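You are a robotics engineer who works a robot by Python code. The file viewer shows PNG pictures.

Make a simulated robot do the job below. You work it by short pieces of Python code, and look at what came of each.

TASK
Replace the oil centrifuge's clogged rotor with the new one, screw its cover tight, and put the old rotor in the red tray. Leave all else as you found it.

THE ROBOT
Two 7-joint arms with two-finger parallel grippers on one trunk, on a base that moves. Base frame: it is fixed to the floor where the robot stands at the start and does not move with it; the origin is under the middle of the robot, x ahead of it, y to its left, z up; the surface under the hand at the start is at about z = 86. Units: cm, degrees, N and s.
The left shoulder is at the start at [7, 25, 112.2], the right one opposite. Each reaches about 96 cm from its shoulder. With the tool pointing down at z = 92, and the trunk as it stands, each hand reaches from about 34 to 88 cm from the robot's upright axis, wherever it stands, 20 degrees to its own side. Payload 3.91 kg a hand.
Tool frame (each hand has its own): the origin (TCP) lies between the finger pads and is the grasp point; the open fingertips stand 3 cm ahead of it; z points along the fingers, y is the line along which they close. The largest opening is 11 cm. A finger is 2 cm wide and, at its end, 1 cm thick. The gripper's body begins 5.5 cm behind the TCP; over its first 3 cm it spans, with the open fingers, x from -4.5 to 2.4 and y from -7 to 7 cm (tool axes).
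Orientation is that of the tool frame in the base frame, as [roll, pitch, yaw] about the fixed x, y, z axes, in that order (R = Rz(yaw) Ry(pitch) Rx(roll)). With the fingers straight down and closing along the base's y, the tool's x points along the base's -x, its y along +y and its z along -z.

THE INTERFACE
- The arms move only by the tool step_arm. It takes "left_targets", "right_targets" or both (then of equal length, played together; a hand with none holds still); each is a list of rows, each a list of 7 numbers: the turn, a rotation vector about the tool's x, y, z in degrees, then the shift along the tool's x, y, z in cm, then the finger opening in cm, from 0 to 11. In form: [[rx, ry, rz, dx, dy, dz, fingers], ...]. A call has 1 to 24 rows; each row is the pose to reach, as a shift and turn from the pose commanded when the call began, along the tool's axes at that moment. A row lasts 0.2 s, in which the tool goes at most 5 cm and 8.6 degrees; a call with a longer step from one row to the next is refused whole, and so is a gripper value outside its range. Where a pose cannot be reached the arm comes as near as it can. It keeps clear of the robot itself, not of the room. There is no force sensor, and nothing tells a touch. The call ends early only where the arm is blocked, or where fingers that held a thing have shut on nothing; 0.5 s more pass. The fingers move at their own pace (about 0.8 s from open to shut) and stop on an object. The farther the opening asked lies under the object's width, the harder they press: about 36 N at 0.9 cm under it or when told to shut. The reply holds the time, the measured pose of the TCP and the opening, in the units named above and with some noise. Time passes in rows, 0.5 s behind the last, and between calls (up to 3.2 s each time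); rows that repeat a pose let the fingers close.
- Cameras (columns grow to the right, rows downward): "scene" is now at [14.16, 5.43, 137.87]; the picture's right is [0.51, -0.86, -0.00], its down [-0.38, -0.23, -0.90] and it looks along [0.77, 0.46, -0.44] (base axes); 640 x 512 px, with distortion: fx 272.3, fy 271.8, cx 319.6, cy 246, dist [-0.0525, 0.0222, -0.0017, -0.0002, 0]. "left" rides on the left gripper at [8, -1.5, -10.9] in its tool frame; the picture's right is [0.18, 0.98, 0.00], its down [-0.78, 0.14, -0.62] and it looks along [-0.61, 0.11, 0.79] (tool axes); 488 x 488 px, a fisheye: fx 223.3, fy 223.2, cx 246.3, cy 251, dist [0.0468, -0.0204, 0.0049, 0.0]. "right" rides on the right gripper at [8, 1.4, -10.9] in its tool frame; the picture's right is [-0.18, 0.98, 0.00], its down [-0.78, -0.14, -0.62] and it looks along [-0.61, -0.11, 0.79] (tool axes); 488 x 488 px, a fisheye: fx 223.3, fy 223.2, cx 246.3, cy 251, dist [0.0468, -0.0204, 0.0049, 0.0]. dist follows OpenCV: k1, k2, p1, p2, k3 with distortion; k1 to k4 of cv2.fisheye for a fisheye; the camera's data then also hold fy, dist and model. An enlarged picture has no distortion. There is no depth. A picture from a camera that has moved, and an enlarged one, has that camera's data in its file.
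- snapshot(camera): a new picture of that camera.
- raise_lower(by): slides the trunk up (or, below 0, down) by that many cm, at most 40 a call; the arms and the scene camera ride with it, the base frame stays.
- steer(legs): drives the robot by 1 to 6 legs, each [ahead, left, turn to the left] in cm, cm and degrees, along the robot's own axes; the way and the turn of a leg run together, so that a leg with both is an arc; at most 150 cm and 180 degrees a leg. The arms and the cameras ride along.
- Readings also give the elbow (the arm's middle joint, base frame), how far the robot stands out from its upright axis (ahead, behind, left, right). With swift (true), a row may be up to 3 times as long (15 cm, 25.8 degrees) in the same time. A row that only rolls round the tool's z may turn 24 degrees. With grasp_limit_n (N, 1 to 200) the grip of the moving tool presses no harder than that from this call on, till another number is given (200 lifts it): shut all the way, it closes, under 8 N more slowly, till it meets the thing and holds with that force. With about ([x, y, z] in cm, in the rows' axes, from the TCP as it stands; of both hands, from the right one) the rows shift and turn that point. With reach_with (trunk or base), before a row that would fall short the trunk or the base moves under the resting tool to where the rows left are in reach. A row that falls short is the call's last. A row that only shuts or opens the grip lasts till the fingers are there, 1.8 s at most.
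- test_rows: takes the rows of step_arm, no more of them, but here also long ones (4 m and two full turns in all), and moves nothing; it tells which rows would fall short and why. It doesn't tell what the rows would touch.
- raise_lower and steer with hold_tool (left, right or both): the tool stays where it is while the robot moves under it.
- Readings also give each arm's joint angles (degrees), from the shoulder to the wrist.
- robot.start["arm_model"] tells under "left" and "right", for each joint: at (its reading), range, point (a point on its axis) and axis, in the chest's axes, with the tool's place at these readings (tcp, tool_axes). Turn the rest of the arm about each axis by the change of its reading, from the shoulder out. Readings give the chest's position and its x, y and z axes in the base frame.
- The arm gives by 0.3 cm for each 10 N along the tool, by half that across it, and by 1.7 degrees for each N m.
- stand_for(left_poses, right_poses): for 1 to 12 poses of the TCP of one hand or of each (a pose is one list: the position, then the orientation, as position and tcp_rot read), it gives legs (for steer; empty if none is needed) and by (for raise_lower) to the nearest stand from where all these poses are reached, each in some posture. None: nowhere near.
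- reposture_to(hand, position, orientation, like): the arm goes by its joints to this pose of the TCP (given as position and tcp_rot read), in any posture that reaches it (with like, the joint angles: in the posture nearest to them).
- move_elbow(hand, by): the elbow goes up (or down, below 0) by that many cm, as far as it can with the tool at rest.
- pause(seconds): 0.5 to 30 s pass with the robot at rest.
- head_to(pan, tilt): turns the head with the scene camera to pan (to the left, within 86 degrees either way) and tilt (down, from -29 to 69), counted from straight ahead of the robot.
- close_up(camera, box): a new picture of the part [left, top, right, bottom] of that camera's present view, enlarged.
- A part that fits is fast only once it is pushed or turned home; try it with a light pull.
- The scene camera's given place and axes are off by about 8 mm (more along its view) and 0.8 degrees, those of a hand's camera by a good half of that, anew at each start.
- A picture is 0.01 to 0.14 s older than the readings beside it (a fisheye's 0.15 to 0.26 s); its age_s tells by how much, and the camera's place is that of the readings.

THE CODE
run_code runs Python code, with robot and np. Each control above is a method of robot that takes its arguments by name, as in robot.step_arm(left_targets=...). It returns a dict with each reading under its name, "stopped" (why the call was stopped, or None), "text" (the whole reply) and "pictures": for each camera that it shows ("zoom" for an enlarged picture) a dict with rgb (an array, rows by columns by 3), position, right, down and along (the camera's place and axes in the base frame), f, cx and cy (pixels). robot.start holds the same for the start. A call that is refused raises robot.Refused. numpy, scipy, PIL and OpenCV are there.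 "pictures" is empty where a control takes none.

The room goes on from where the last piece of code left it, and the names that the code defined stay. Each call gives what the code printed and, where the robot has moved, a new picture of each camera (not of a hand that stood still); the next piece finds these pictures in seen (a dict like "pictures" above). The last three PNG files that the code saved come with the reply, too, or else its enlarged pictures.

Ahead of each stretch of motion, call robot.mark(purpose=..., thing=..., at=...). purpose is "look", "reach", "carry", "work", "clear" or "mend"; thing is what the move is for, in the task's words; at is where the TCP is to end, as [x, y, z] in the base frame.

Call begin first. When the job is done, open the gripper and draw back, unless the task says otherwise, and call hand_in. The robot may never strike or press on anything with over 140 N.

Request:
begin()

```text
The code runs in /workdir/runs/start0.
time_s: 0.0
left_position: [45.74, 51.2, 113.09]
left_tcp_rot: [-179.9, -0.1, -180.0]
left_grip_width: 11.0
left_joint angles: [117.1, 80.2, -89.1, 104.1, 101.9, -115.4, 26.7]
left_elbow: [15.03, 64.29, 116.17]
right_position: [50.03, 1.83, 119.94]
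right_tcp_rot: [-179.9, 0.0, -179.9]
right_grip_width: 10.99
right_joint angles: [104.5, 11.9, -66.8, 90.8, -74.0, 115.2, -94.6]
right_elbow: [44.97, -31.32, 122.71]
trunk travel left (down, up): [-55.7, 38.3]
robot x, y, heading: [0.05, 0.26, -0.1]
stands out: [54.6, 29.0, 71.2, 38.8]
chest position: [0.38, 0.22, 112.21]
chest axes: [[1.0, 0.0, -0.0034], [0.0, 1.0, -0.0018], [0.0034, 0.0018, 1.0]]
head pan, tilt: [30.8, 26.2]
at 0 s; pictures: scene, right, left
```

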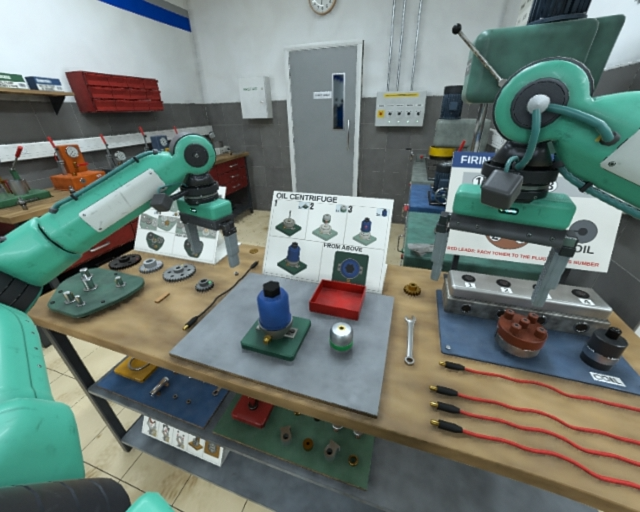

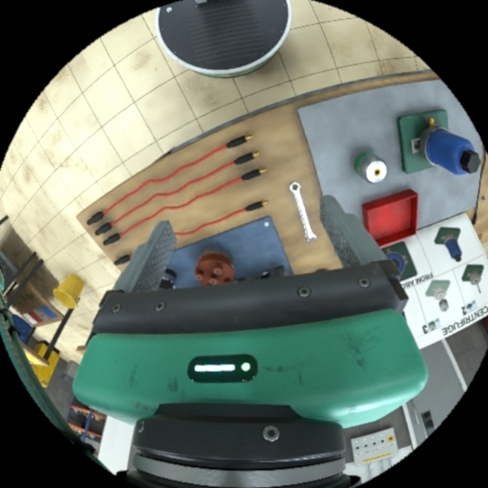

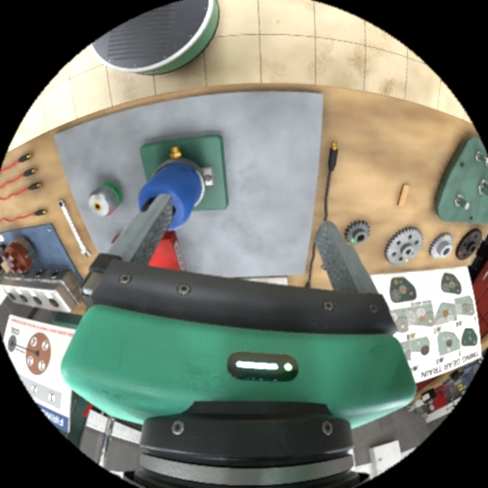

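```python
from PIL import Image
def sv(p,name):
    Image.fromarray(np.asarray(p['rgb']).astype('uint8')).save(name)
r=robot.close_up(camera='scene',box=[255,180,405,300]); sv(r['pictures']['zoom'],'a.png')
print(r['text'])
r=robot.close_up(camera='scene',box=[230,265,380,385]); sv(r['pictures']['zoom'],'b.png')
r=robot.close_up(camera='left',box=[120,120,240,240]); sv(r['pictures']['zoom'],'c.png')
print({k:v for k,v in r['pictures']['zoom'].items() if k!='rgb'})
print(robot.start['arm_model'])
print({k:v for k,v in robot.start['pictures']['left'].items() if k!='rgb'})
```

```text
4.23 times; it has an f, cx and cy of its own
{'position': array([ 37.9 ,  49.55, 124.  ]), 'right': array([-1.779e-01,  9.841e-01,  2.000e-04]), 'down': array([0.7759, 0.1403, 0.6151]), 'along': array([ 0.6053,  0.1096, -0.7885]), 'f': 709.4, 'cx': 505.6, 'cy': 522.6, 'age_s': 0.181}
{'left': {'at': [117.15, 80.22, -89.14, 104.15, 101.92, -115.37, 26.65], 'range': [[-66.0, 170.0], [-23.0, 147.0], [-147.0, 147.0], [2.0, 144.0], [-164.0, 164.0], [-115.0, 115.0], [-172.0, 172.0]], 'point': [[6.62, 17.23, 0.09], [6.62, 24.79, 0.1], [8.43, 36.62, 1.06], [14.39, 63.86, 4.23], [24.64, 60.88, 9.72], [44.9, 50.65, 20.59], [44.93, 50.67, 15.09]], 'axis': [[0.0, -1.0, -0.0018], [-0.4593, -0.0016, 0.8883], [-0.1509, -0.9853, -0.0799], [0.4724, -0.0009, -0.8814], [-0.8051, 0.4064, -0.432], [-0.4485, -0.8938, -0.005], [-0.0057, -0.0028, 1.0]], 'slides': [False, False, False, False, False, False, False], 'tcp': [45.01, 50.71, 1.59], 'tool_axes': [[-1.0, 0.0, -0.0057], [-0.0001, 1.0, 0.0027], [0.0057, 0.0028, -1.0]]}, 'right': {'at': [104.53, 11.94, -66.76, 90.78, -74.03, 115.18, -94.64], 'range': [[-66.0, 170.0], [-23.0, 147.0], [-147.0, 147.0], [2.0, 144.0], [-164.0, 164.0], [-115.0, 115.0], [-172.0, 172.0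]], 'point': [[6.62, -17.65, 0.02], [6.62, -25.21, 0.01], [17.97, -27.69, 2.99], [44.63, -31.7, 10.81], [47.36, -21.42, 16.38], [49.14, 1.24, 27.16], [49.17, 1.26, 21.66]], 'axis': [[0.0, -1.0, -0.0018], [0.2542, 0.0018, -0.9672], [0.9462, -0.2073, 0.2483], [-0.3125, -0.3877, 0.8672], [0.0706, 0.9009, 0.4282], [-0.9967, 0.0808, -0.0057], [0.0059, 0.0027, -1.0]], 'slides': [False, False, False, False, False, False, False], 'tcp': [49.25, 1.29, 8.16], 'tool_axes': [[-1.0, 0.0, -0.0059], [0.0, 1.0, 0.0027], [0.0059, 0.0027, -1.0]]}}
{'position': array([ 37.9 ,  49.55, 124.  ]), 'right': array([-1.779e-01,  9.841e-01,  2.000e-04]), 'down': array([0.7759, 0.1403, 0.6151]), 'along': array([ 0.6053,  0.1096, -0.7885]), 'f': 223.3, 'cx': 246.3, 'cy': 251.0, 'fy': 223.2, 'dist': array([ 0.0468, -0.0204,  0.0049,  0.    ]), 'model': 'fisheye', 'age_s': 0.181}
at 0 s; pictures: a.png, b.png, c.png
```

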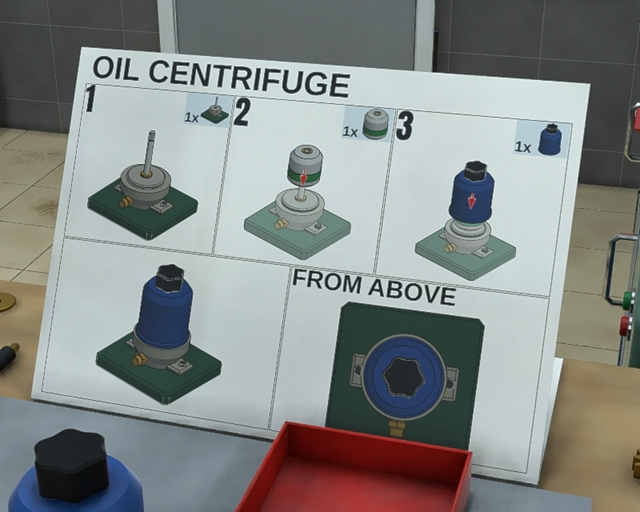

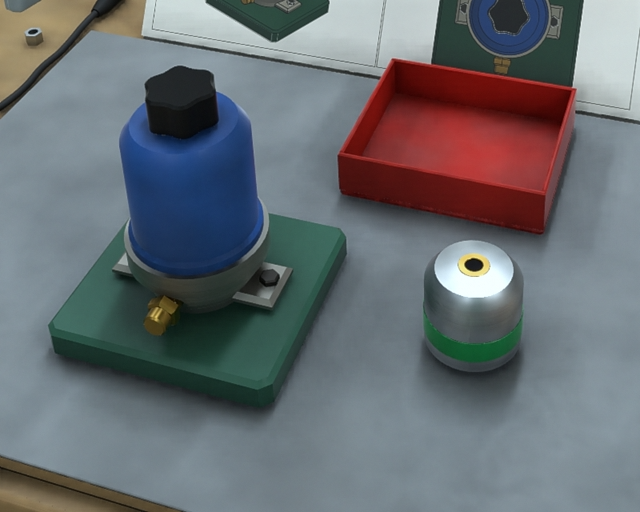

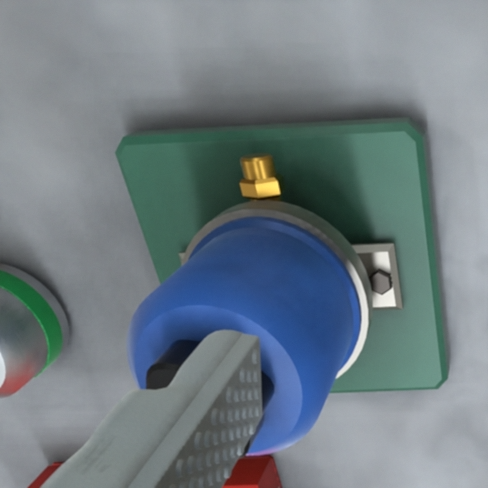

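```python
Z={}
def cu(cam,box,name):
    r=robot.close_up(camera=cam,box=box); p=r['pictures']['zoom']; sv(p,name+'.png'); Z[name]=p; return p
p=cu('scene',[268,198,348,252],'card1')
p=cu('scene',[310,198,390,254],'card2')
p=cu('right',[345,100,488,243],'r0')
print({k:v for k,v in p.items() if k!='rgb'})
```

```text
{'position': array([ 42.08,   3.23, 130.82]), 'right': array([ 1.776e-01,  9.841e-01, -8.000e-04]), 'down': array([ 0.777 , -0.1397,  0.6139]), 'along': array([ 0.604 , -0.1096, -0.7894]), 'f': 231.7, 'cx': -8.9, 'cy': 496.6, 'age_s': 0.182}
at 0 s; pictures: card1.png, card2.png, r0.png
```

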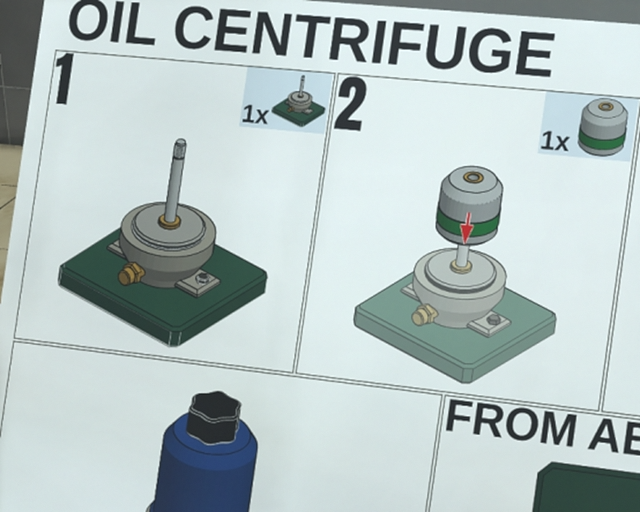

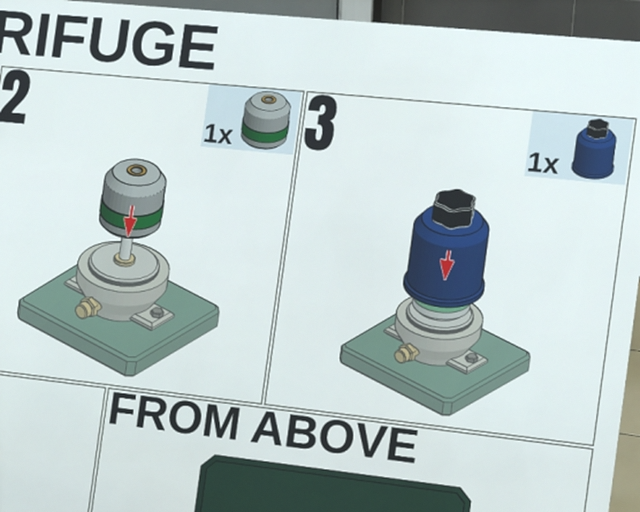

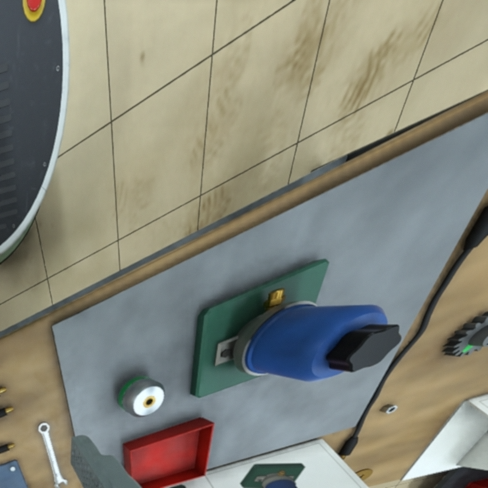

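```python
p=cu('scene',[225,272,335,360],'s_cent')
print({k:v for k,v in p.items() if k!='rgb'})
p=cu('scene',[290,272,400,360],'s_rot')
print({k:v for k,v in p.items() if k!='rgb'})
p=cu('left',[70,120,230,280],'l0')
print({k:v for k,v in p.items() if k!='rgb'})
```

```text
{'position': array([ 14.16,   5.43, 137.87]), 'right': array([ 5.12e-01, -8.59e-01, -2.00e-04]), 'down': array([-0.3823, -0.2277, -0.8956]), 'along': array([ 0.7693,  0.4586, -0.4449]), 'f': 1549.5, 'cx': 549.0, 'cy': -148.7, 'age_s': 0.04}
{'position': array([ 14.16,   5.43, 137.87]), 'right': array([ 5.12e-01, -8.59e-01, -2.00e-04]), 'down': array([-0.3823, -0.2277, -0.8956]), 'along': array([ 0.7693,  0.4586, -0.4449]), 'f': 1551.0, 'cx': 172.9, 'cy': -148.8, 'age_s': 0.04}
{'position': array([ 37.9 ,  49.55, 124.  ]), 'right': array([-1.779e-01,  9.841e-01,  2.000e-04]), 'down': array([0.7759, 0.1403, 0.6151]), 'along': array([ 0.6053,  0.1096, -0.7885]), 'f': 459.5, 'cx': 521.5, 'cy': 400.7, 'age_s': 0.181}
at 0 s; pictures: s_cent.png, s_rot.png, l0.png
```

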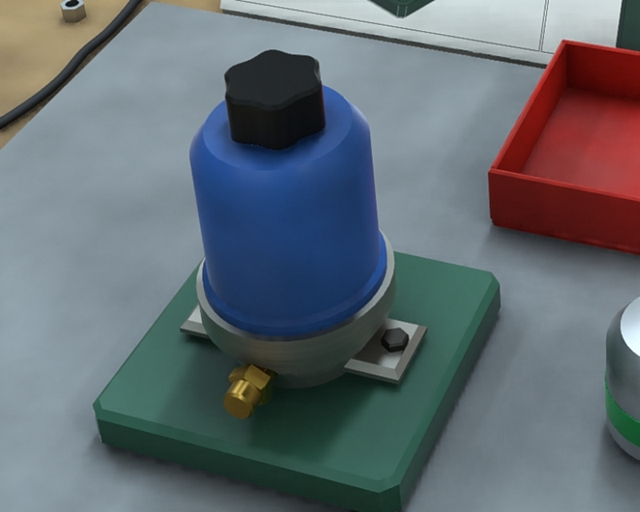

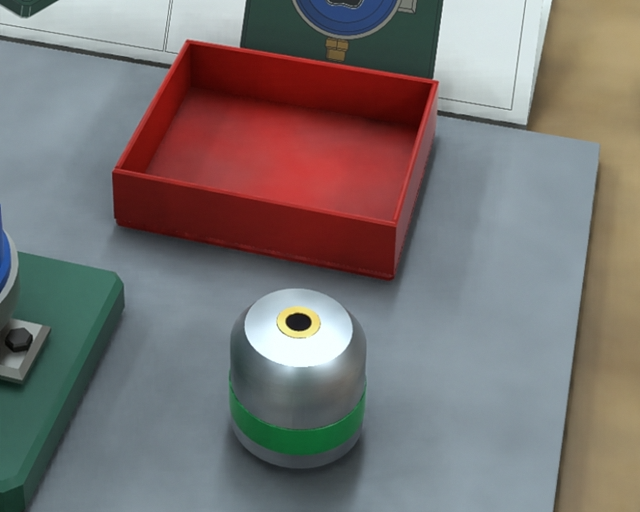

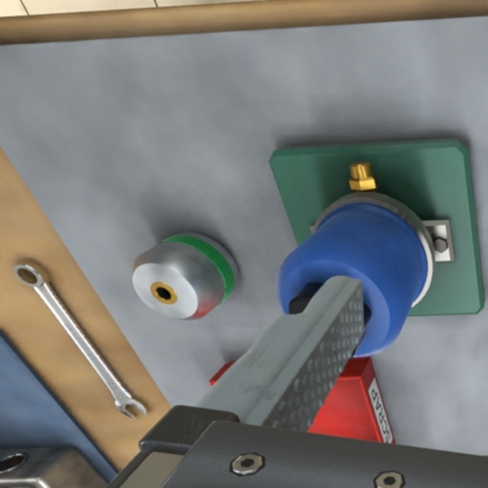

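```python
import cv2
from scipy.spatial.transform import Rotation as Rot
np.set_printoptions(precision=2,suppress=True)
def ray(p,u,v):
    if 'dist' in p and p.get('dist') is not None:
        K=np.array([[p['f'],0,p['cx']],[0,p.get('fy',p['f']),p['cy']],[0,0,1.]])
        pt=np.array([[[u,v]]],float)
        if p.get('model')=='fisheye': x,y=cv2.fisheye.undistortPoints(pt,K,np.array(p['dist'],float))[0,0]
        else: x,y=cv2.undistortPoints(pt,K,np.array(p['dist'],float))[0,0]
    else:
        x=(u-p['cx'])/p['f']; y=(v-p['cy'])/p['f']
    d=x*np.array(p['right'])+y*np.array(p['down'])+np.array(p['along'])
    return np.array(p['position'],float),d/np.linalg.norm(d)
def tri(*obs):
    A=np.zeros((3,3));b=np.zeros(3);rs=[ray(*o) for o in obs]
    for o,d in rs:
        M=np.eye(3)-np.outer(d,d);A+=M;b+=M@o
    X=np.linalg.solve(A,b)
    return X,[round(float(np.linalg.norm(np.cross(X-o,d))),2) for o,d in rs]
def onz(p,u,v,z):
    o,d=ray(p,u,v); return o+d*(z-o[2])/d[2]
def proj(p,X):
    X=np.atleast_2d(X)-np.array(p['position'])
    c=np.stack([X@np.array(p['right']),X@np.array(p['down']),X@np.array(p['along'])],1)
    if p.get('dist') is not None:
        K=np.array([[p['f'],0,p['cx']],[0,p.get('fy',p['f']),p['cy']],[0,0,1.]])
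        if p.get('model')=='fisheye': return cv2.fisheye.projectPoints(c[None],np.zeros(3),np.zeros(3),K,np.array(p['dist'],float))[0][0]
        return cv2.projectPoints(c,np.zeros(3),np.zeros(3),K,np.array(p['dist'],float))[0][:,0]
    return np.stack([p['cx']+p['f']*c[:,0]/c[:,2],p['cy']+p['f']*c[:,1]/c[:,2]],1)
print(tri((Z['s_rot'],298.5,321.5),(Z['l0'],163.5,293),(Z['r0'],149.5,402)))
print(tri((Z['l0'],163.5,293),(Z['r0'],149.5,402)))
p=cu('right',[395,105,485,195],'r1');print(p['f'])
p=cu('right',[345,140,425,220],'r2');print(p['f'])
p=cu('right',[445,135,488,185],'r3');print(p['f'])
```

```text
(array([57.29, 25.87, 92.58]), [0.68, 0.46, 0.26])
(array([57.07, 26.12, 92.35]), [0.09, 0.09])
264.0
767.3
280.9
at 0 s; pictures: r1.png, r2.png, r3.png
```

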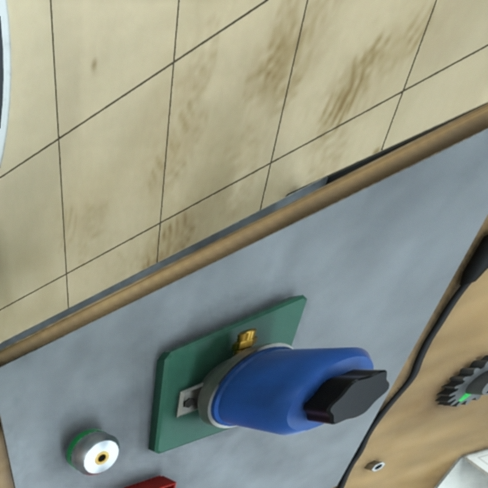

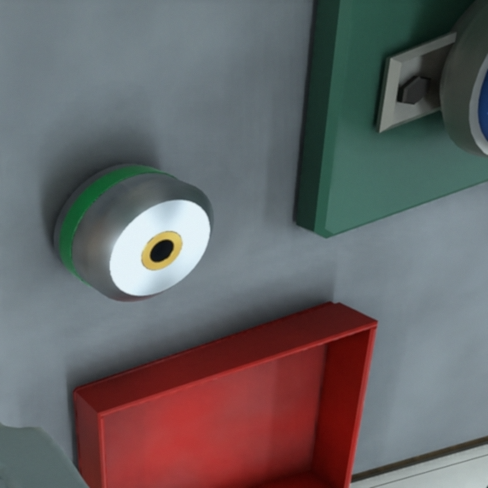

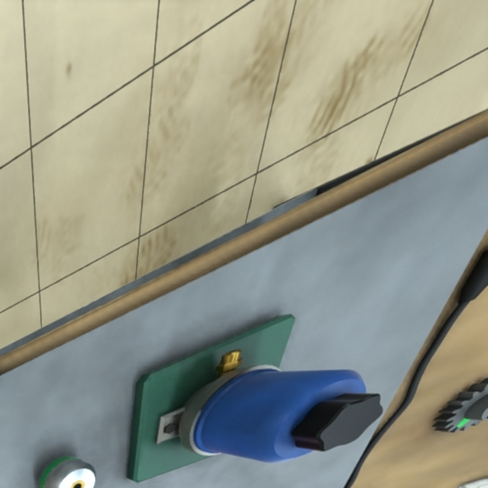

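```python
p=cu('scene',[355,305,465,425],'s_w')
p=cu('right',[270,90,350,250],'r_w')
p=cu('left',[45,120,125,260],'l_w')
print(tri((Z['s_cent'],272,79),(Z['r1'],358,396),(Z['r3'],351,421)))
print(tri((Z['s_cent'],395,337),(Z['r2'],416,90)))
print(tri((Z['s_rot'],113.5,171),(Z['r2'],377,322)))
print(tri((Z['s_rot'],397,224),(Z['r2'],99,414),(Z['l0'],210,381)))
```

```text
(array([ 51.11,  39.87, 103.73]), [0.13, 0.05, 0.09])
(array([52.1 , 35.44, 91.99]), [0.11, 0.11])
(array([62.71, 37.63, 92.36]), [0.06, 0.06])
(array([67.18, 25.76, 90.32]), [0.82, 0.3, 0.56])
at 0 s; pictures: s_w.png, r_w.png, l_w.png
```

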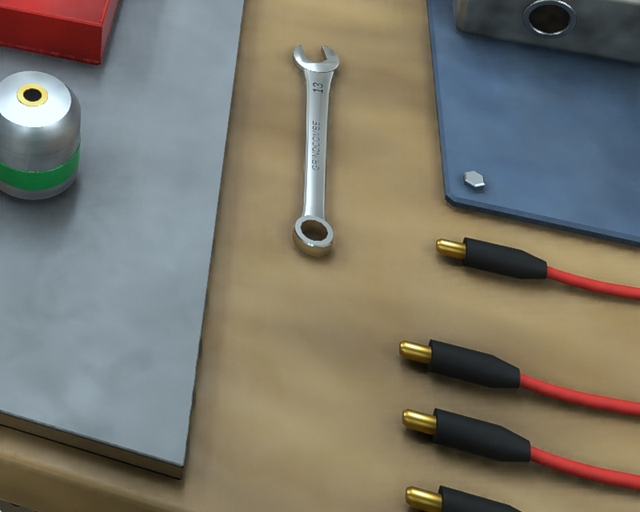

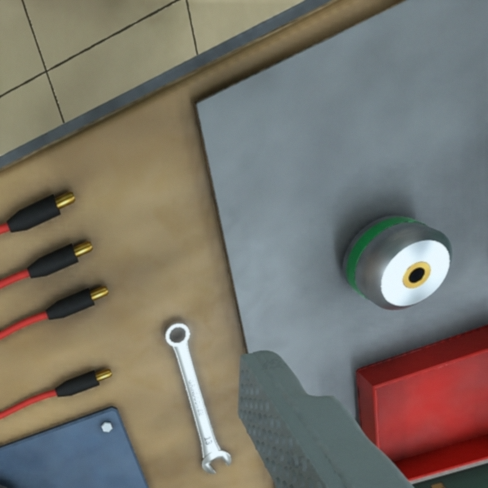

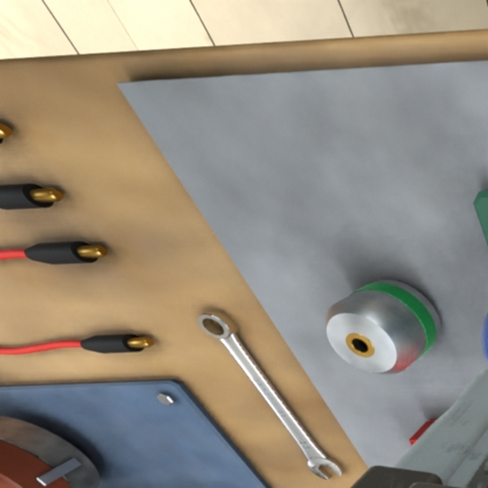

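```python
p=cu('scene',[155,255,285,365],'s_l')
p=cu('left',[130,80,350,230],'l_l')
p=cu('left',[130,125,235,220],'l_c')
```

```text
at 0 s; pictures: s_l.png, l_l.png, l_c.png
```

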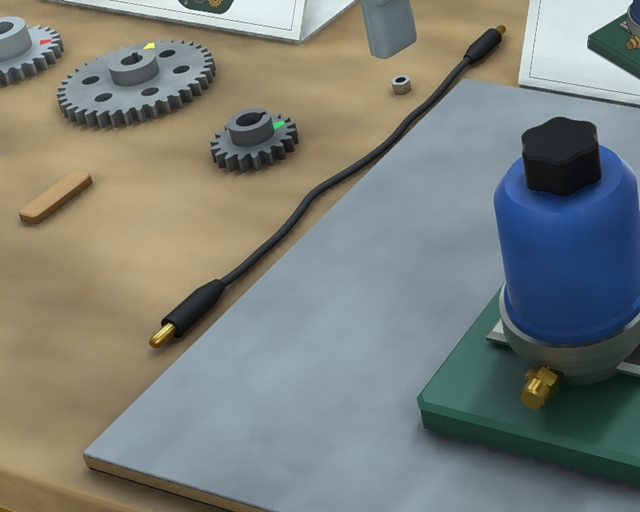

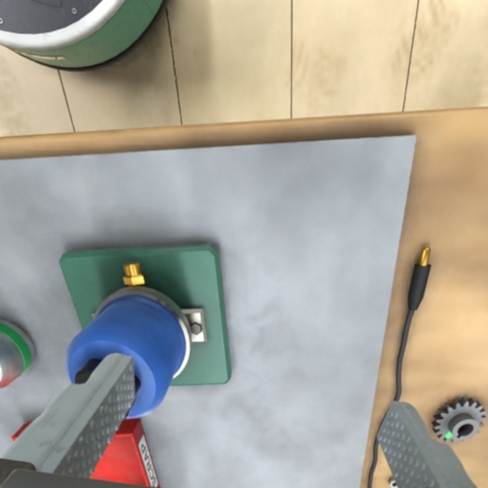

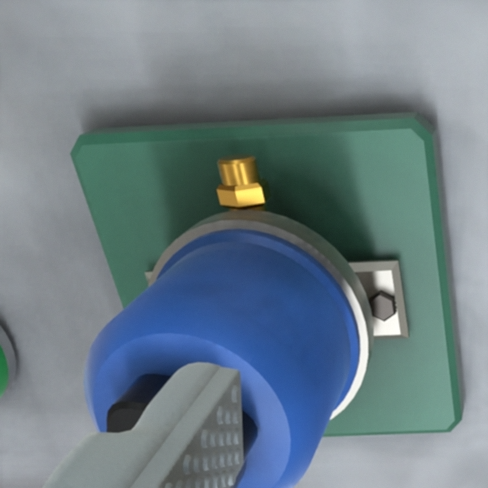

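```python
from scipy.optimize import least_squares
CAM={}
for k in Z: CAM[k]={'s':'scene','c':'scene','r':'right','l':'left'}[k[0]]
def cu(cam,box,name):
    r=robot.close_up(camera=cam,box=[int(round(b)) for b in box]); p=r['pictures']['zoom']; sv(p,name+'.png'); Z[name]=p; CAM[name]=cam; return p
OBS={
'rot':[('s_rot',298.5,321.5),('l_w',360,345),('r2',162,250),('r_w',416.5,275),('s_w',32,94.5),('l0',163.5,293)],
'ring':[('s_w',314,231),('r_w',177.5,334.5),('l_w',213,326.5)],
'bb':[('s_w',474,178),('r_w',107,428),('l_w',164,398)],
'mnr':[('s_w',184,466),('r_w',197,103),('l_w',118,85)],
'p1':[('s_w',437,245),('r_w',111,373),('l_w',152,342)],
'p2':[('s_w',400,347),('r_w',107,291),('l_w',106,251)],
'p3':[('s_w',403,417),('r_w',91,245),('l_w',61,194)],
'mnl':[('s_l',84,455),('l_l',416,135)],
'bl':[('s_l',152,345),('l_l',427,247)],
'gear':[('s_l',249,119),('l_l',465,430)],
'nut':[('s_l',401,79),('r1',378,466),('r0',392,409)],
'knob':[('s_cent',272,79),('r1',358,396),('r3',351,421)],
'rb':[('s_cent',395,337),('r2',416,90)],
'tfl':[('s_rot',113.5,171),('r2',377,322)],
'tfr':[('s_rot',397,224),('r2',99,414),('l_w',410,440)],
}
COR={c:np.zeros(6) for c in ['scene','left','right']}
def corr(p,c):
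    M=np.stack([p['right'],p['down'],p['along']],1).astype(float)
    q=dict(p); q['position']=np.array(p['position'])+M@c[:3]
    M2=M@Rot.from_rotvec(np.radians(c[3:])).as_matrix()
    q['right'],q['down'],q['along']=M2.T
    return q
def P(n): return corr(Z[n],COR[CAM[n]])
def ba(extra=None,verbose=True):
    names=list(OBS); cams=['scene','left','right']
    X0=[tri(*[(P(n),u,v) for n,u,v in OBS[k]])[0] for k in names]
    sig={'scene':np.array([.5,.5,.8,.5,.5,.5]),'left':np.array([.3,.3,.45,.3,.3,.3]),'right':np.array([.3,.3,.45,.3,.3,.3])}
    def res(x):
        C={c:x[6*i:6*i+6] for i,c in enumerate(cams)}
        out=[C[c]/sig[c] for c in cams]
        cache={}
        Xs={}
        for j,k in enumerate(names):
            X=x[18+3*j:21+3*j]; Xs[k]=X
            for n,u,v in OBS[k]:
                if n not in cache: cache[n]=corr(Z[n],C[CAM[n]])
                o,d=ray(cache[n],u,v); w=X-o; w=w/np.linalg.norm(w)
                out.append(np.cross(d,w)/0.0012)
        if extra: out.append(np.array(extra(Xs)))
        return np.concatenate(out)
    s=least_squares(res,np.concatenate([COR[c] for c in cams]+X0))
    cov=np.linalg.inv(s.jac.T@s.jac); sd=np.sqrt(np.diag(cov))
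    for i,c in enumerate(cams): COR[c]=s.x[6*i:6*i+6]
    global PT
    PT={k:s.x[18+3*j:21+3*j] for j,k in enumerate(names)}
    if verbose:
        print('cost',s.cost)
        for i,c in enumerate(cams): print(c,COR[c],sd[6*i:6*i+6])
        for j,k in enumerate(names): print(k,PT[k],sd[18+3*j:21+3*j],tri(*[(P(n),u,v) for n,u,v in OBS[k]])[1])
ex=lambda X:[(X['mnr'][2]-X['mnl'][2])/0.03,(X['p1'][2]-X['p3'][2])/0.1]
ba(ex)
```

```text
cost 9.46834425146657
scene [ 0.04 -0.07 -0.54 -0.26 -0.46  1.02] [0.31 0.3  0.39 0.26 0.23 0.18]
left [-0.02  0.03 -0.16 -0.17 -0.34 -0.13] [0.29 0.23 0.32 0.24 0.22 0.19]
right [ 0.08 -0.05  0.29  0.02  0.12 -0.02] [0.27 0.24 0.3  0.24 0.22 0.19]
rot [56.98 25.91 92.71] [0.34 0.23 0.47] [0.03, 0.01, 0.02, 0.04, 0.05, 0.01]
ring [60.91 10.39 86.79] [0.39 0.28 0.55] [0.04, 0.03, 0.06]
bb [68.82  3.32 87.14] [0.47 0.34 0.57] [0.01, 0.04, 0.05]
mnr [45.01 12.23 86.95] [0.3  0.26 0.53] [0.06, 0.06, 0.08]
p1 [63.61  4.37 86.4 ] [0.42 0.32 0.56] [0.01, 0.01, 0.01]
p2 [56.31  4.9  86.35] [0.36 0.31 0.56] [0.02, 0.03, 0.04]
p3 [52.62  4.1  86.36] [0.34 0.31 0.56] [0.04, 0.02, 0.02]
mnl [34.01 60.66 86.94] [0.31 0.43 0.53] [0.04, 0.04]
bl [40.95 65.05 86.6 ] [0.32 0.49 0.6 ] [0.01, 0.01]
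gear [57.7  77.18 88.49] [0.55 0.84 0.81] [0.01, 0.01]
nut [68.25 73.02 87.36] [0.61 0.85 0.75] [0.01, 0.02, 0.03]
knob [ 51.52  41.19 102.72] [0.33 0.34 0.44] [0.02, 0.04, 0.02]
rb [52.65 37.01 90.2 ] [0.35 0.32 0.57] [0.01, 0.01]
tfl [63.73 39.33 90.5 ] [0.46 0.37 0.6 ] [0.01, 0.01]
tfr [66.79 25.81 90.49] [0.42 0.25 0.5 ] [0.06, 0.02, 0.04]
at 0 s; pictures: none, as the robot has not moved
```

```python
def rad_at(n,u,v,c):
    o,d=ray(P(n),u,v); d2=d[:2]; t=((c[:2]-o[:2])@d2)/(d2@d2); X=o+t*d
    return round(float(np.cross(d2/np.linalg.norm(d2),X[:2]-c[:2])),2),round(float(X[2]),2)
def z_front(n,u,v,c,r):
    o,d=ray(P(n),u,v); d2=d[:2]; w=o[:2]-c[:2]
    a=d2@d2;b=2*w@d2;cc=w@w-r*r; t=(-b-np.sqrt(b*b-4*a*cc))/(2*a); return (o+t*d)[2]
K=PT['knob'];RN=PT['rot']
print('rotor',rad_at('s_rot',230,365,RN),rad_at('s_rot',367,365,RN))
print('cover',rad_at('s_cent',190,160,K),rad_at('s_cent',371,140,K),rad_at('s_cent',204,255,K),rad_at('s_cent',379,230,K))
print('rim',rad_at('s_cent',203,280,K),rad_at('s_cent',387,260,K),'base',rad_at('s_cent',196,285,K),rad_at('s_cent',395,262,K))
print('knob',rad_at('s_cent',225,90,K),rad_at('s_cent',324,90,K))
print('knob bottom',z_front('s_cent',280,149,K,1.9),'rim bottom',z_front('s_cent',295,337,K,3.9))
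for nm,(u,v) in dict(fl=(113.5,171),fr=(397,224),br=(438,81),bl=(188,41)).items(): print(nm,onz(P('s_rot'),u,v,90.5))
for uv in [(95,403),(395,492),(499,278)]: print(onz(P('s_cent'),*uv,88.5))
p=cu('scene',[250,272,296,308],'s_knob')
p=cu('scene',[330,248,375,284],'card3')
```

```text
rotor (2.82, 90.31) (-2.8, 90.7)
cover (3.59, 99.62) (-3.66, 99.25) (3.61, 94.74) (-3.67, 94.55)
rim (3.81, 93.46) (-3.89, 92.89) base (4.12, 93.3) (-4.23, 92.75)
knob (1.86, 102.59) (-1.98, 101.91)
knob bottom 100.72073477768863 rim bottom 92.87666731482051
fl [63.73 39.32 90.5 ]
fr [66.89 25.81 90.5 ]
br [78.39 28.46 90.5 ]
bl [75.26 41.85 90.5 ]
[44.66 46.91 88.5 ]
[47.22 33.22 88.5 ]
[59.45 36.14 88.5 ]
at 0 s; pictures: s_knob.png, card3.png
```

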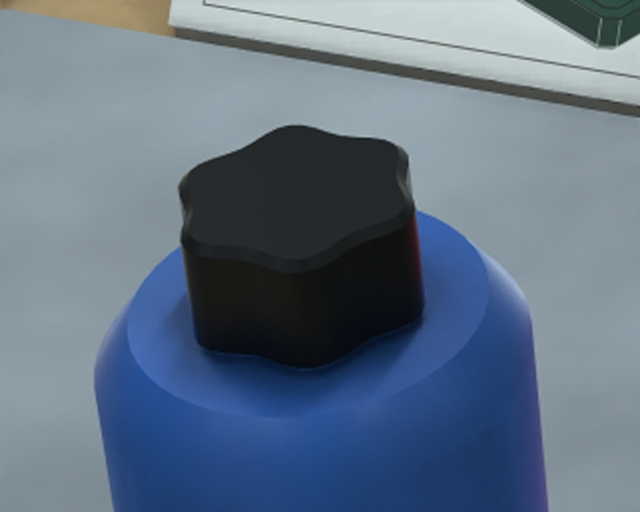

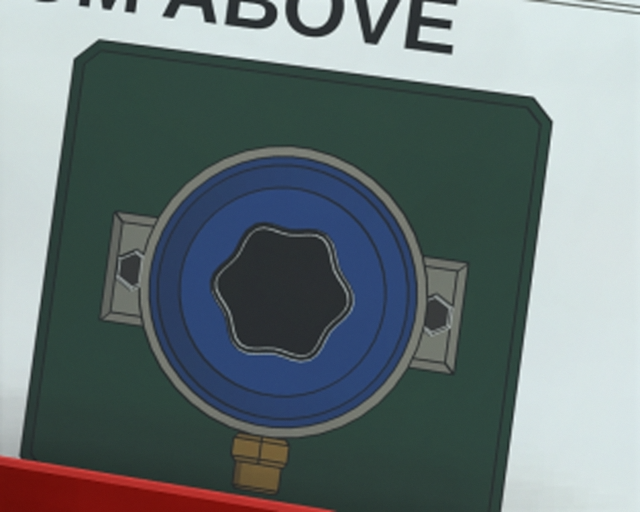

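```python
L=np.array([onz(P('s_knob'),u,v,102.65) for u,v in [(297,125),(403,146),(412,213),(300,266),(187,246),(181,187)]])
c=L.mean(0);print(c,np.degrees(np.arctan2(*(L-c)[:,[1,0]].T)),np.linalg.norm(L-c,axis=1))
AM=robot.start['arm_model']
def Rdown(yaw): return Rot.from_euler('xyz',[180,0,180+yaw],degrees=True)
def fk(hand,q,full=False):
    m=AM[hand]; R=np.eye(3); t=np.zeros(3); pts=[]
    for a,p,ax,qq in zip(m['at'],m['point'],m['axis'],q):
        p=np.array(p);ax=np.array(ax)/np.linalg.norm(ax)
        pts.append(R@p+t)
        Rj=Rot.from_rotvec(ax*np.radians(qq-a)).as_matrix()
        t=R@(p-Rj@p)+t; R=R@Rj
    out=(R@np.array(m['tcp'])+t, R@np.array(m['tool_axes']).T)
    return out+(np.array(pts),) if full else out
S=robot.start
print(S.keys())
def ik(hand,pos,R,q0,chest=None):
    ch=np.array(chest if chest is not None else [0.38,0.22,112.21]); rg=np.array(AM[hand]['range'])
    q0=np.clip(q0,rg[:,0]+.01,rg[:,1]-.01)
    def f(q):
        p,Rm=fk(hand,q); return np.concatenate([p+ch+[0.35,0.3,-0.6]-pos,30*Rot.from_matrix(Rm@R.as_matrix().T).as_rotvec(),0.002*(q-q0)])
    s=least_squares(f,q0,bounds=(rg[:,0],rg[:,1])); return s.x,np.linalg.norm(s.fun[:6])
for z in [102,110,116,120]:
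    print('L',z,ik('left',[51.5,41.2,z],Rdown(0),np.array(AM['left']['at'])))
for pos in [[51.5,41.2,96],[51.5,41.2,108],[57,26,91],[71,34,92],[71,34,108]]:
    print('R',pos,ik('right',pos,Rdown(45),np.array(AM['right']['at'])))
```

```text
[ 51.64  41.24 102.65] [  39.85  -17.15  -74.35 -138.87  161.37  111.67] [2.11 2.09 2.03 1.96 2.06 1.99]
dict_keys(['stopped', 'text', 'time_s', 'left_position', 'left_tcp_rot', 'left_grip_width', 'left_joint angles', 'left_elbow', 'right_position', 'right_tcp_rot', 'right_grip_width', 'right_joint angles', 'right_elbow', 'trunk travel left (down, up)', 'robot x, y, heading', 'stands out', 'chest position', 'chest axes', 'head pan, tilt', 'pictures', 'arm_model'])
L 102 (array([105.62,  71.12, -94.76, 109.39,  98.32, -97.85,  38.63]), np.float64(0.00023333710989341836))
L 110 (array([ 112.09,   68.42,  -91.15,  105.2 ,  103.48, -106.54,   38.68]), np.float64(0.00016065280523305252))
L 116 (array([ 116.79,   65.41,  -88.97,  100.46,  106.69, -112.71,   38.56]), np.float64(0.00017229433314204848))
L 120 (array([ 123.44,   62.96,  -92.58,   96.55,  109.57, -115.  ,   37.65]), np.float64(0.0003317076054533586))
R [51.5, 41.2, 96] (array([  93.68,  -23.  ,  -90.01,   60.46,  -86.72,   80.24, -141.48]), np.float64(10.206031142869904))
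R [51.5, 41.2, 108] (array([ 108.78,  -23.  ,  -90.01,   57.69,  -71.83,   82.34, -143.8 ]), np.float64(10.612136068741517))
R [57, 26, 91] (array([  86.94,  -20.65,  -88.54,   51.99,  -93.67,   90.4 , -152.41]), np.float64(0.001502037314323285))
R [71, 34, 92] (array([  88.82,  -23.  ,  -90.01,   36.26,  -91.49,   78.89, -165.68]), np.float64(10.63156693819468))
R [71, 34, 108] (array([ 103.41,  -23.  ,  -90.  ,   34.56,  -79.14,   85.62, -166.73]), np.float64(11.50648303720483))
at 0 s; pictures: none, as the robot has not moved
```

```python
def eul(R): return R.as_euler('xyz',degrees=True).tolist()
r=robot.stand_for(left_poses=[[51.6,41.2,104]+eul(Rdown(0)),[51.6,41.2,116]+eul(Rdown(0))],
  right_poses=[[51.6,41.2,97]+eul(Rdown(20)),[51.6,41.2,108]+eul(Rdown(20)),[71,34,91]+eul(Rdown(13)),[71,34,104]+eul(Rdown(13)),[57,26,90.5]+eul(Rdown(20))])
print(r['text'])
def ik2(hand,pos,R,q0,xy,hd,cz=112.21):
    Rb=Rot.from_euler('z',hd,degrees=True)
    pl=Rb.inv().apply(np.array(pos,float)-[xy[0],xy[1],0]); 
    q,e=ik(hand,pl,Rb.inv()*R,q0,chest=[0.33,0,cz])
    el=Rb.apply(fk(hand,q,True)[2][3])+[xy[0],xy[1],cz]
    return q.round(0),round(e,2),el.round(0)
for xy,hd in [((-0.5,22.1),12.8),((-0.7,25),12.8)]:
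  print(xy)
  for pos in [[45.7,51.2,113],[51.6,41.2,104],[51.6,41.2,116],[46,62,116]]:
    print('L',pos,ik2('left',pos,Rdown(0),np.array(AM['left']['at']),xy,hd))
  for pos in [[50,1.8,120],[51.6,41.2,97],[51.6,41.2,108],[57,26,91],[71,34,92],[71,34,104]]:
    print('R',pos,ik2('right',pos,Rdown(13),np.array(AM['right']['at']),xy,hd))
Z['L00']=S['pictures']['left'];CAM['L00']='left';Z['R00']=S['pictures']['right'];CAM['R00']='right';Z['S00']=S['pictures']['scene'];CAM['S00']='scene'
print('base front',onz(P('R00'),230,77,5),onz(P('L00'),165,73,5),'bench left',onz(P('S00'),110,262,0),'card top',onz(P('S00'),263,276,86.9))
```

```text
legs: [[7.5, 30.0, 0.0]]
by: 0.0
(-0.5, 22.1)
L [45.7, 51.2, 113] (array([ 113.,   43.,  -88.,  107.,  112., -101.,   54.]), np.float64(0.0), array([ 22.,  79., 125.]))
L [51.6, 41.2, 104] (array([103.,  28., -90., 101., 103., -94.,  61.]), np.float64(0.0), array([ 31.,  72., 121.]))
L [51.6, 41.2, 116] (array([ 114.,   25.,  -87.,   93.,  113., -102.,   57.]), np.float64(0.0), array([ 30.,  70., 127.]))
L [46, 62, 116] (array([ 115.,   51.,  -88.,  100.,  110., -108.,   39.]), np.float64(0.0), array([ 17.,  82., 124.]))
R [50, 1.8, 120] (array([ 119.,   60.,  -81.,  111.,  -62.,  115., -121.]), np.float64(0.0), array([ 37., -30., 123.]))
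R [51.6, 41.2, 97] (array([  88.,    8.,  -81.,   89.,  -92.,   99., -100.]), np.float64(0.0), array([ 51.,   4., 111.]))
R [51.6, 41.2, 108] (array([  96.,    7.,  -75.,   85.,  -85.,  106., -100.]), np.float64(0.0), array([ 51.,   5., 117.]))
R [57, 26, 91] (array([  82.,   30.,  -82.,  101.,  -96.,   95., -110.]), np.float64(0.0), array([ 50., -11., 107.]))
R [71, 34, 92] (array([  86.,   12.,  -84.,   61.,  -95.,   93., -131.]), np.float64(0.0), array([ 51.,   2., 110.]))
R [71, 34, 104] (array([  95.,   10.,  -80.,   58.,  -91.,  102., -132.]), np.float64(0.0), array([ 51.,   3., 116.]))
(-0.7, 25)
L [45.7, 51.2, 113] (array([ 113.,   39.,  -88.,  107.,  112., -100.,   57.]), np.float64(0.0), array([ 24.,  80., 125.]))
L [51.6, 41.2, 104] (array([103.,  24., -90.,  99., 103., -93.,  63.]), np.float64(0.0), array([ 33.,  73., 121.]))
L [51.6, 41.2, 116] (array([ 114.,   22.,  -87.,   91.,  113., -101.,   60.]), np.float64(0.0), array([ 31.,  71., 128.]))
L [46, 62, 116] (array([ 115.,   49.,  -88.,  101.,  111., -107.,   43.]), np.float64(0.0), array([ 18.,  84., 124.]))
R [50, 1.8, 120] (array([ 123.,   63.,  -86.,  111.,  -62.,  115., -126.]), np.float64(0.0), array([ 35., -29., 123.]))
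R [51.6, 41.2, 97] (array([ 87.,  12., -81.,  94., -92.,  99., -99.]), np.float64(0.0), array([ 51.,   4., 111.]))
R [51.6, 41.2, 108] (array([  96.,   11.,  -74.,   89.,  -84.,  107., -100.]), np.float64(0.0), array([ 51.,   5., 117.]))
R [57, 26, 91] (array([  81.,   34.,  -82.,  103.,  -96.,   95., -111.]), np.float64(0.0), array([ 49., -11., 107.]))
R [71, 34, 92] (array([  86.,   16.,  -84.,   65.,  -95.,   93., -131.]), np.float64(0.0), array([ 51.,   2., 110.]))
R [71, 34, 104] (array([  95.,   14.,  -80.,   62.,  -91.,  102., -132.]), np.float64(0.0), array([ 51.,   3., 116.]))
base front [27.94 -2.39  5.  ] [28.1   6.61  5.  ] bench left [108.89 324.59   0.  ] card top [71.59 63.59 86.9 ]
at 0 s; pictures: scene
```

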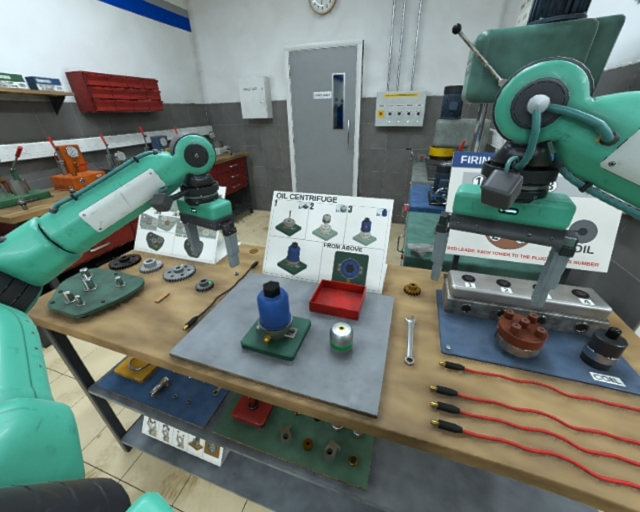

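```python
robot.mark(purpose='reach',thing="oil centrifuge's cover",at=[45.7,51.2,113.1])
r=robot.steer(legs=[[2,25,12.8]],hold_tool='both')
print(r['text'])
r=robot.head_to(pan=0,tilt=44)
print(r['text']); ST=r
```

```text
time_s: 5.8
left_position: [45.77, 51.52, 113.23]
left_tcp_rot: [-179.8, 0.0, -179.7]
left_grip_width: 11.0
left_joint angles: [113.3, 39.0, -88.0, 106.6, 112.4, -100.2, 57.6]
left_elbow: [24.39, 81.21, 125.05]
right_position: [49.89, 2.19, 119.89]
right_tcp_rot: [179.6, -0.1, -179.8]
right_grip_width: 10.99
right_joint angles: [120.3, 64.0, -82.9, 111.6, -62.7, 115.5, -112.5]
right_elbow: [35.21, -27.82, 122.1]
trunk travel left (down, up): [-55.7, 38.3]
robot x, y, heading: [-0.9, 25.44, 12.7]
stands out: [56.2, 29.0, 55.5, 67.7]
chest position: [-0.5, 25.55, 112.04]
chest axes: [[0.9754, 0.2206, -0.0033], [-0.2206, 0.9754, 0.0003], [0.0033, 0.0004, 1.0]]
head pan, tilt: [30.8, 26.2]
time_s: 7.2
left_position: [45.8, 51.49, 113.23]
left_tcp_rot: [-179.8, -0.1, -179.7]
left_grip_width: 11.0
left_joint angles: [113.3, 39.0, -88.0, 106.6, 112.4, -100.2, 57.6]
left_elbow: [24.39, 81.21, 125.05]
right_position: [49.92, 2.16, 119.87]
right_tcp_rot: [179.6, -0.1, -179.8]
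right_grip_width: 10.99
right_joint angles: [120.3, 63.9, -82.9, 111.6, -62.7, 115.5, -112.5]
right_elbow: [35.21, -27.82, 122.1]
trunk travel left (down, up): [-55.7, 38.3]
robot x, y, heading: [-0.9, 25.43, 12.7]
stands out: [56.2, 29.0, 55.4, 67.7]
chest position: [-0.48, 25.51, 112.04]
chest axes: [[0.9754, 0.2206, -0.0034], [-0.2206, 0.9754, 0.0007], [0.0035, 0.0001, 1.0]]
head pan, tilt: [0.1, 44.0]
at 7 s; pictures: scene, right, left
```

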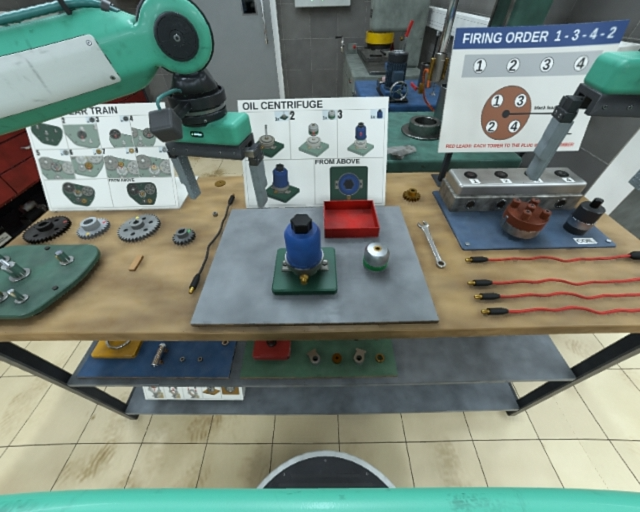

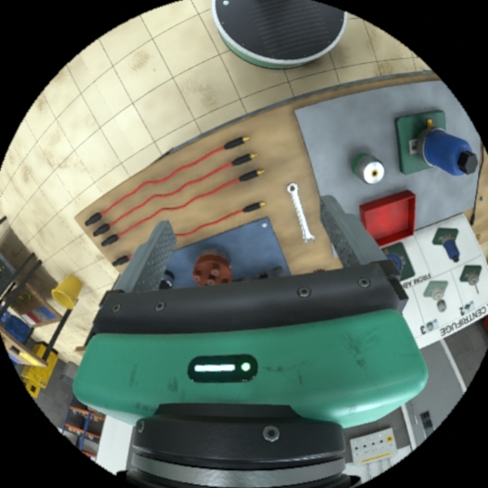

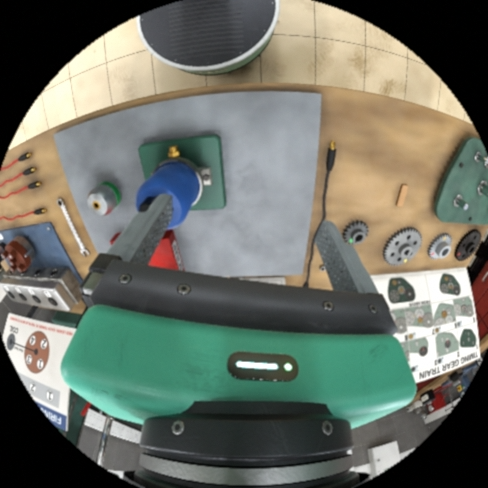

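```python
p=cu('scene',[265,195,395,299],'s2_c');print({k:v for k,v in p.items() if k!='rgb'})
p=cu('scene',[355,215,500,331],'s2_r');print({k:v for k,v in p.items() if k!='rgb'})
p=cu('scene',[165,200,330,332],'s2_l')
```

```text
{'position': array([ 13.21,  28.67, 134.89]), 'right': array([ 0.22, -0.97, -0.  ]), 'down': array([-0.68, -0.15, -0.72]), 'along': array([ 0.7 ,  0.16, -0.7 ]), 'f': 1330.2, 'cx': 268.4, 'cy': 250.4, 'age_s': 0.034}
{'position': array([ 13.21,  28.67, 134.89]), 'right': array([ 0.22, -0.97, -0.  ]), 'down': array([-0.68, -0.15, -0.72]), 'along': array([ 0.7 ,  0.16, -0.7 ]), 'f': 1166.4, 'cx': -151.7, 'cy': 136.1, 'age_s': 0.034}
at 7 s; pictures: s2_c.png, s2_r.png, s2_l.png
```

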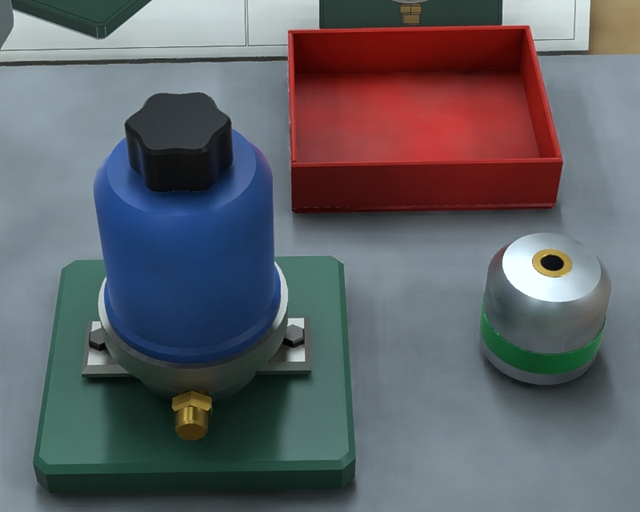

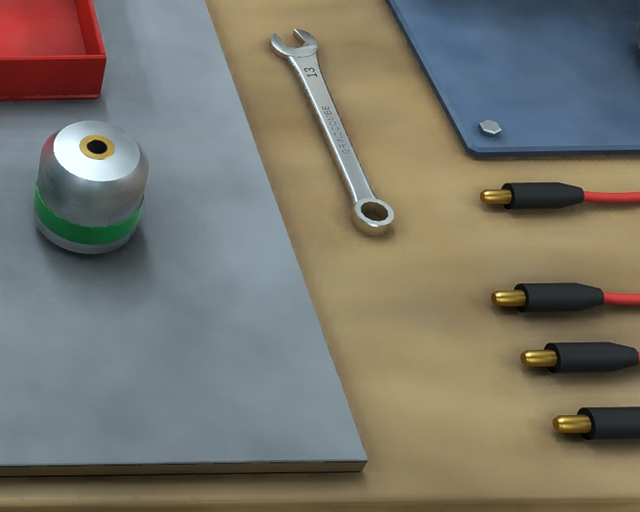

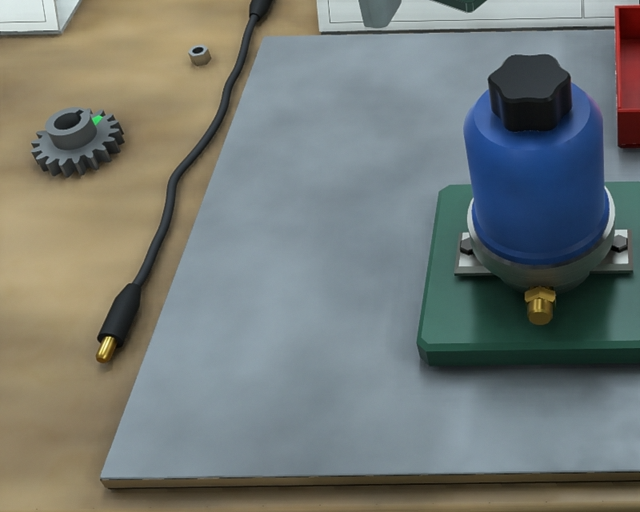

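```python
p=cu('scene',[277,208,325,246],'s2_k')
p=cu('scene',[352,237,400,275],'s2_n')
```

```text
at 7 s; pictures: s2_k.png, s2_n.png
```

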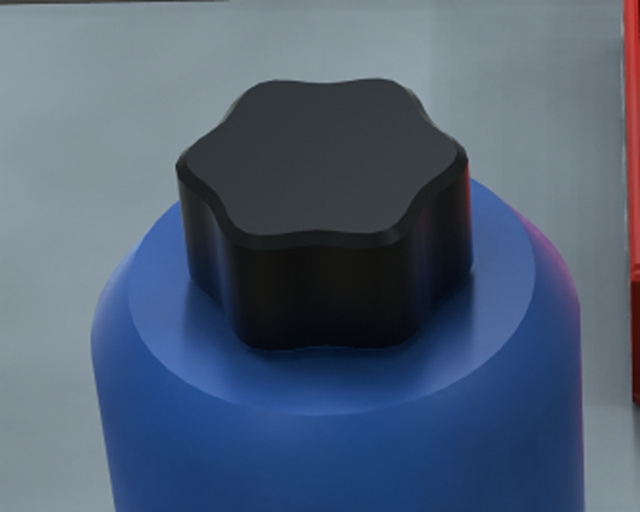

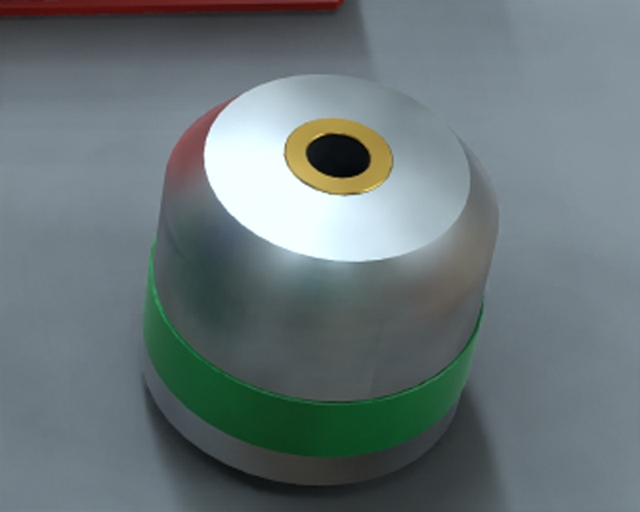

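```python
new={'rot':[('s2_c',552,262.5),('s2_r',97,146.5),('s2_n',338.5,155.5)],'ring':[('s2_r',374.5,211.5)],'bb':[('s2_r',490.5,126)],'mnr':[('s2_r',367,460)],
'p1':[('s2_r',481,197)],'p2':[('s2_r',491,298)],'p3':[('s2_r',521,358)],'mnl':[('s2_l',101,479)],'bl':[('s2_l',103,359)],'gear':[('s2_l',68,121)],'nut':[('s2_l',198.5,50)],
'knob':[('s2_k',322,156),('s_knob',296,192)],'rb':[('s2_c',293.5,332)],'tfl':[('s2_c',291,163)],'tfr':[('s2_c',562,160),('s2_r',106,58)]}
for k,v in new.items():
    for n,u,w in v: print(k,n,(proj(P(n),PT[k])[0]-[u,w])/Z[n]['f']*np.linalg.norm(PT[k]-Z[n]['position']))
    OBS[k]+=v
p=cu('right',[270,90,350,250],'r2_w');print({k:proj(P('r2_w'),PT[k])[0].round(1) for k in ['rot','ring','bb','mnr']})
p=cu('left',[45,120,125,260],'l2_w');print({k:proj(P('l2_w'),PT[k])[0].round(1) for k in ['rot','ring','bb','mnr']})
p=cu('left',[130,80,350,230],'l2_l');print({k:proj(P('l2_l'),PT[k])[0].round(1) for k in ['mnl','bl','gear']})
```

```text
rot s2_c [ 0.1  -0.09]
rot s2_r [ 0.1  -0.08]
rot s2_n [ 0.1 -0.1]
ring s2_r [ 0.   -0.05]
bb s2_r [-0.03 -0.01]
mnr s2_r [ 0.01 -0.19]
p1 s2_r [-0.02 -0.06]
p2 s2_r [ 0.06 -0.06]
p3 s2_r [ 0.05 -0.01]
mnl s2_l [ 0.09 -0.18]
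bl s2_l [-0.04 -0.07]
gear s2_l [ 0.05 -0.23]
nut s2_l [ 0.22 -0.24]
knob s2_k [0.12 0.01]
knob s_knob [-0.02  0.09]
rb s2_c [ 0.02 -0.03]
tfl s2_c [0.13 0.03]
tfr s2_c [ 0.06 -0.05]
tfr s2_r [ 0.05 -0.12]
{'rot': array([408.2, 277.9]), 'ring': array([171.9, 337. ]), 'bb': array([101.9, 429.2]), 'mnr': array([190. , 108.1])}
{'rot': array([354.9, 343.8]), 'ring': array([209.3, 323.9]), 'bb': array([160.5, 396.3]), 'mnr': array([114.4,  82.8])}
{'mnl': array([409. , 137.8]), 'bl': array([420.9, 248.8]), 'gear': array([459.6, 430.8])}
at 7 s; pictures: r2_w.png, l2_w.png, l2_l.png
```

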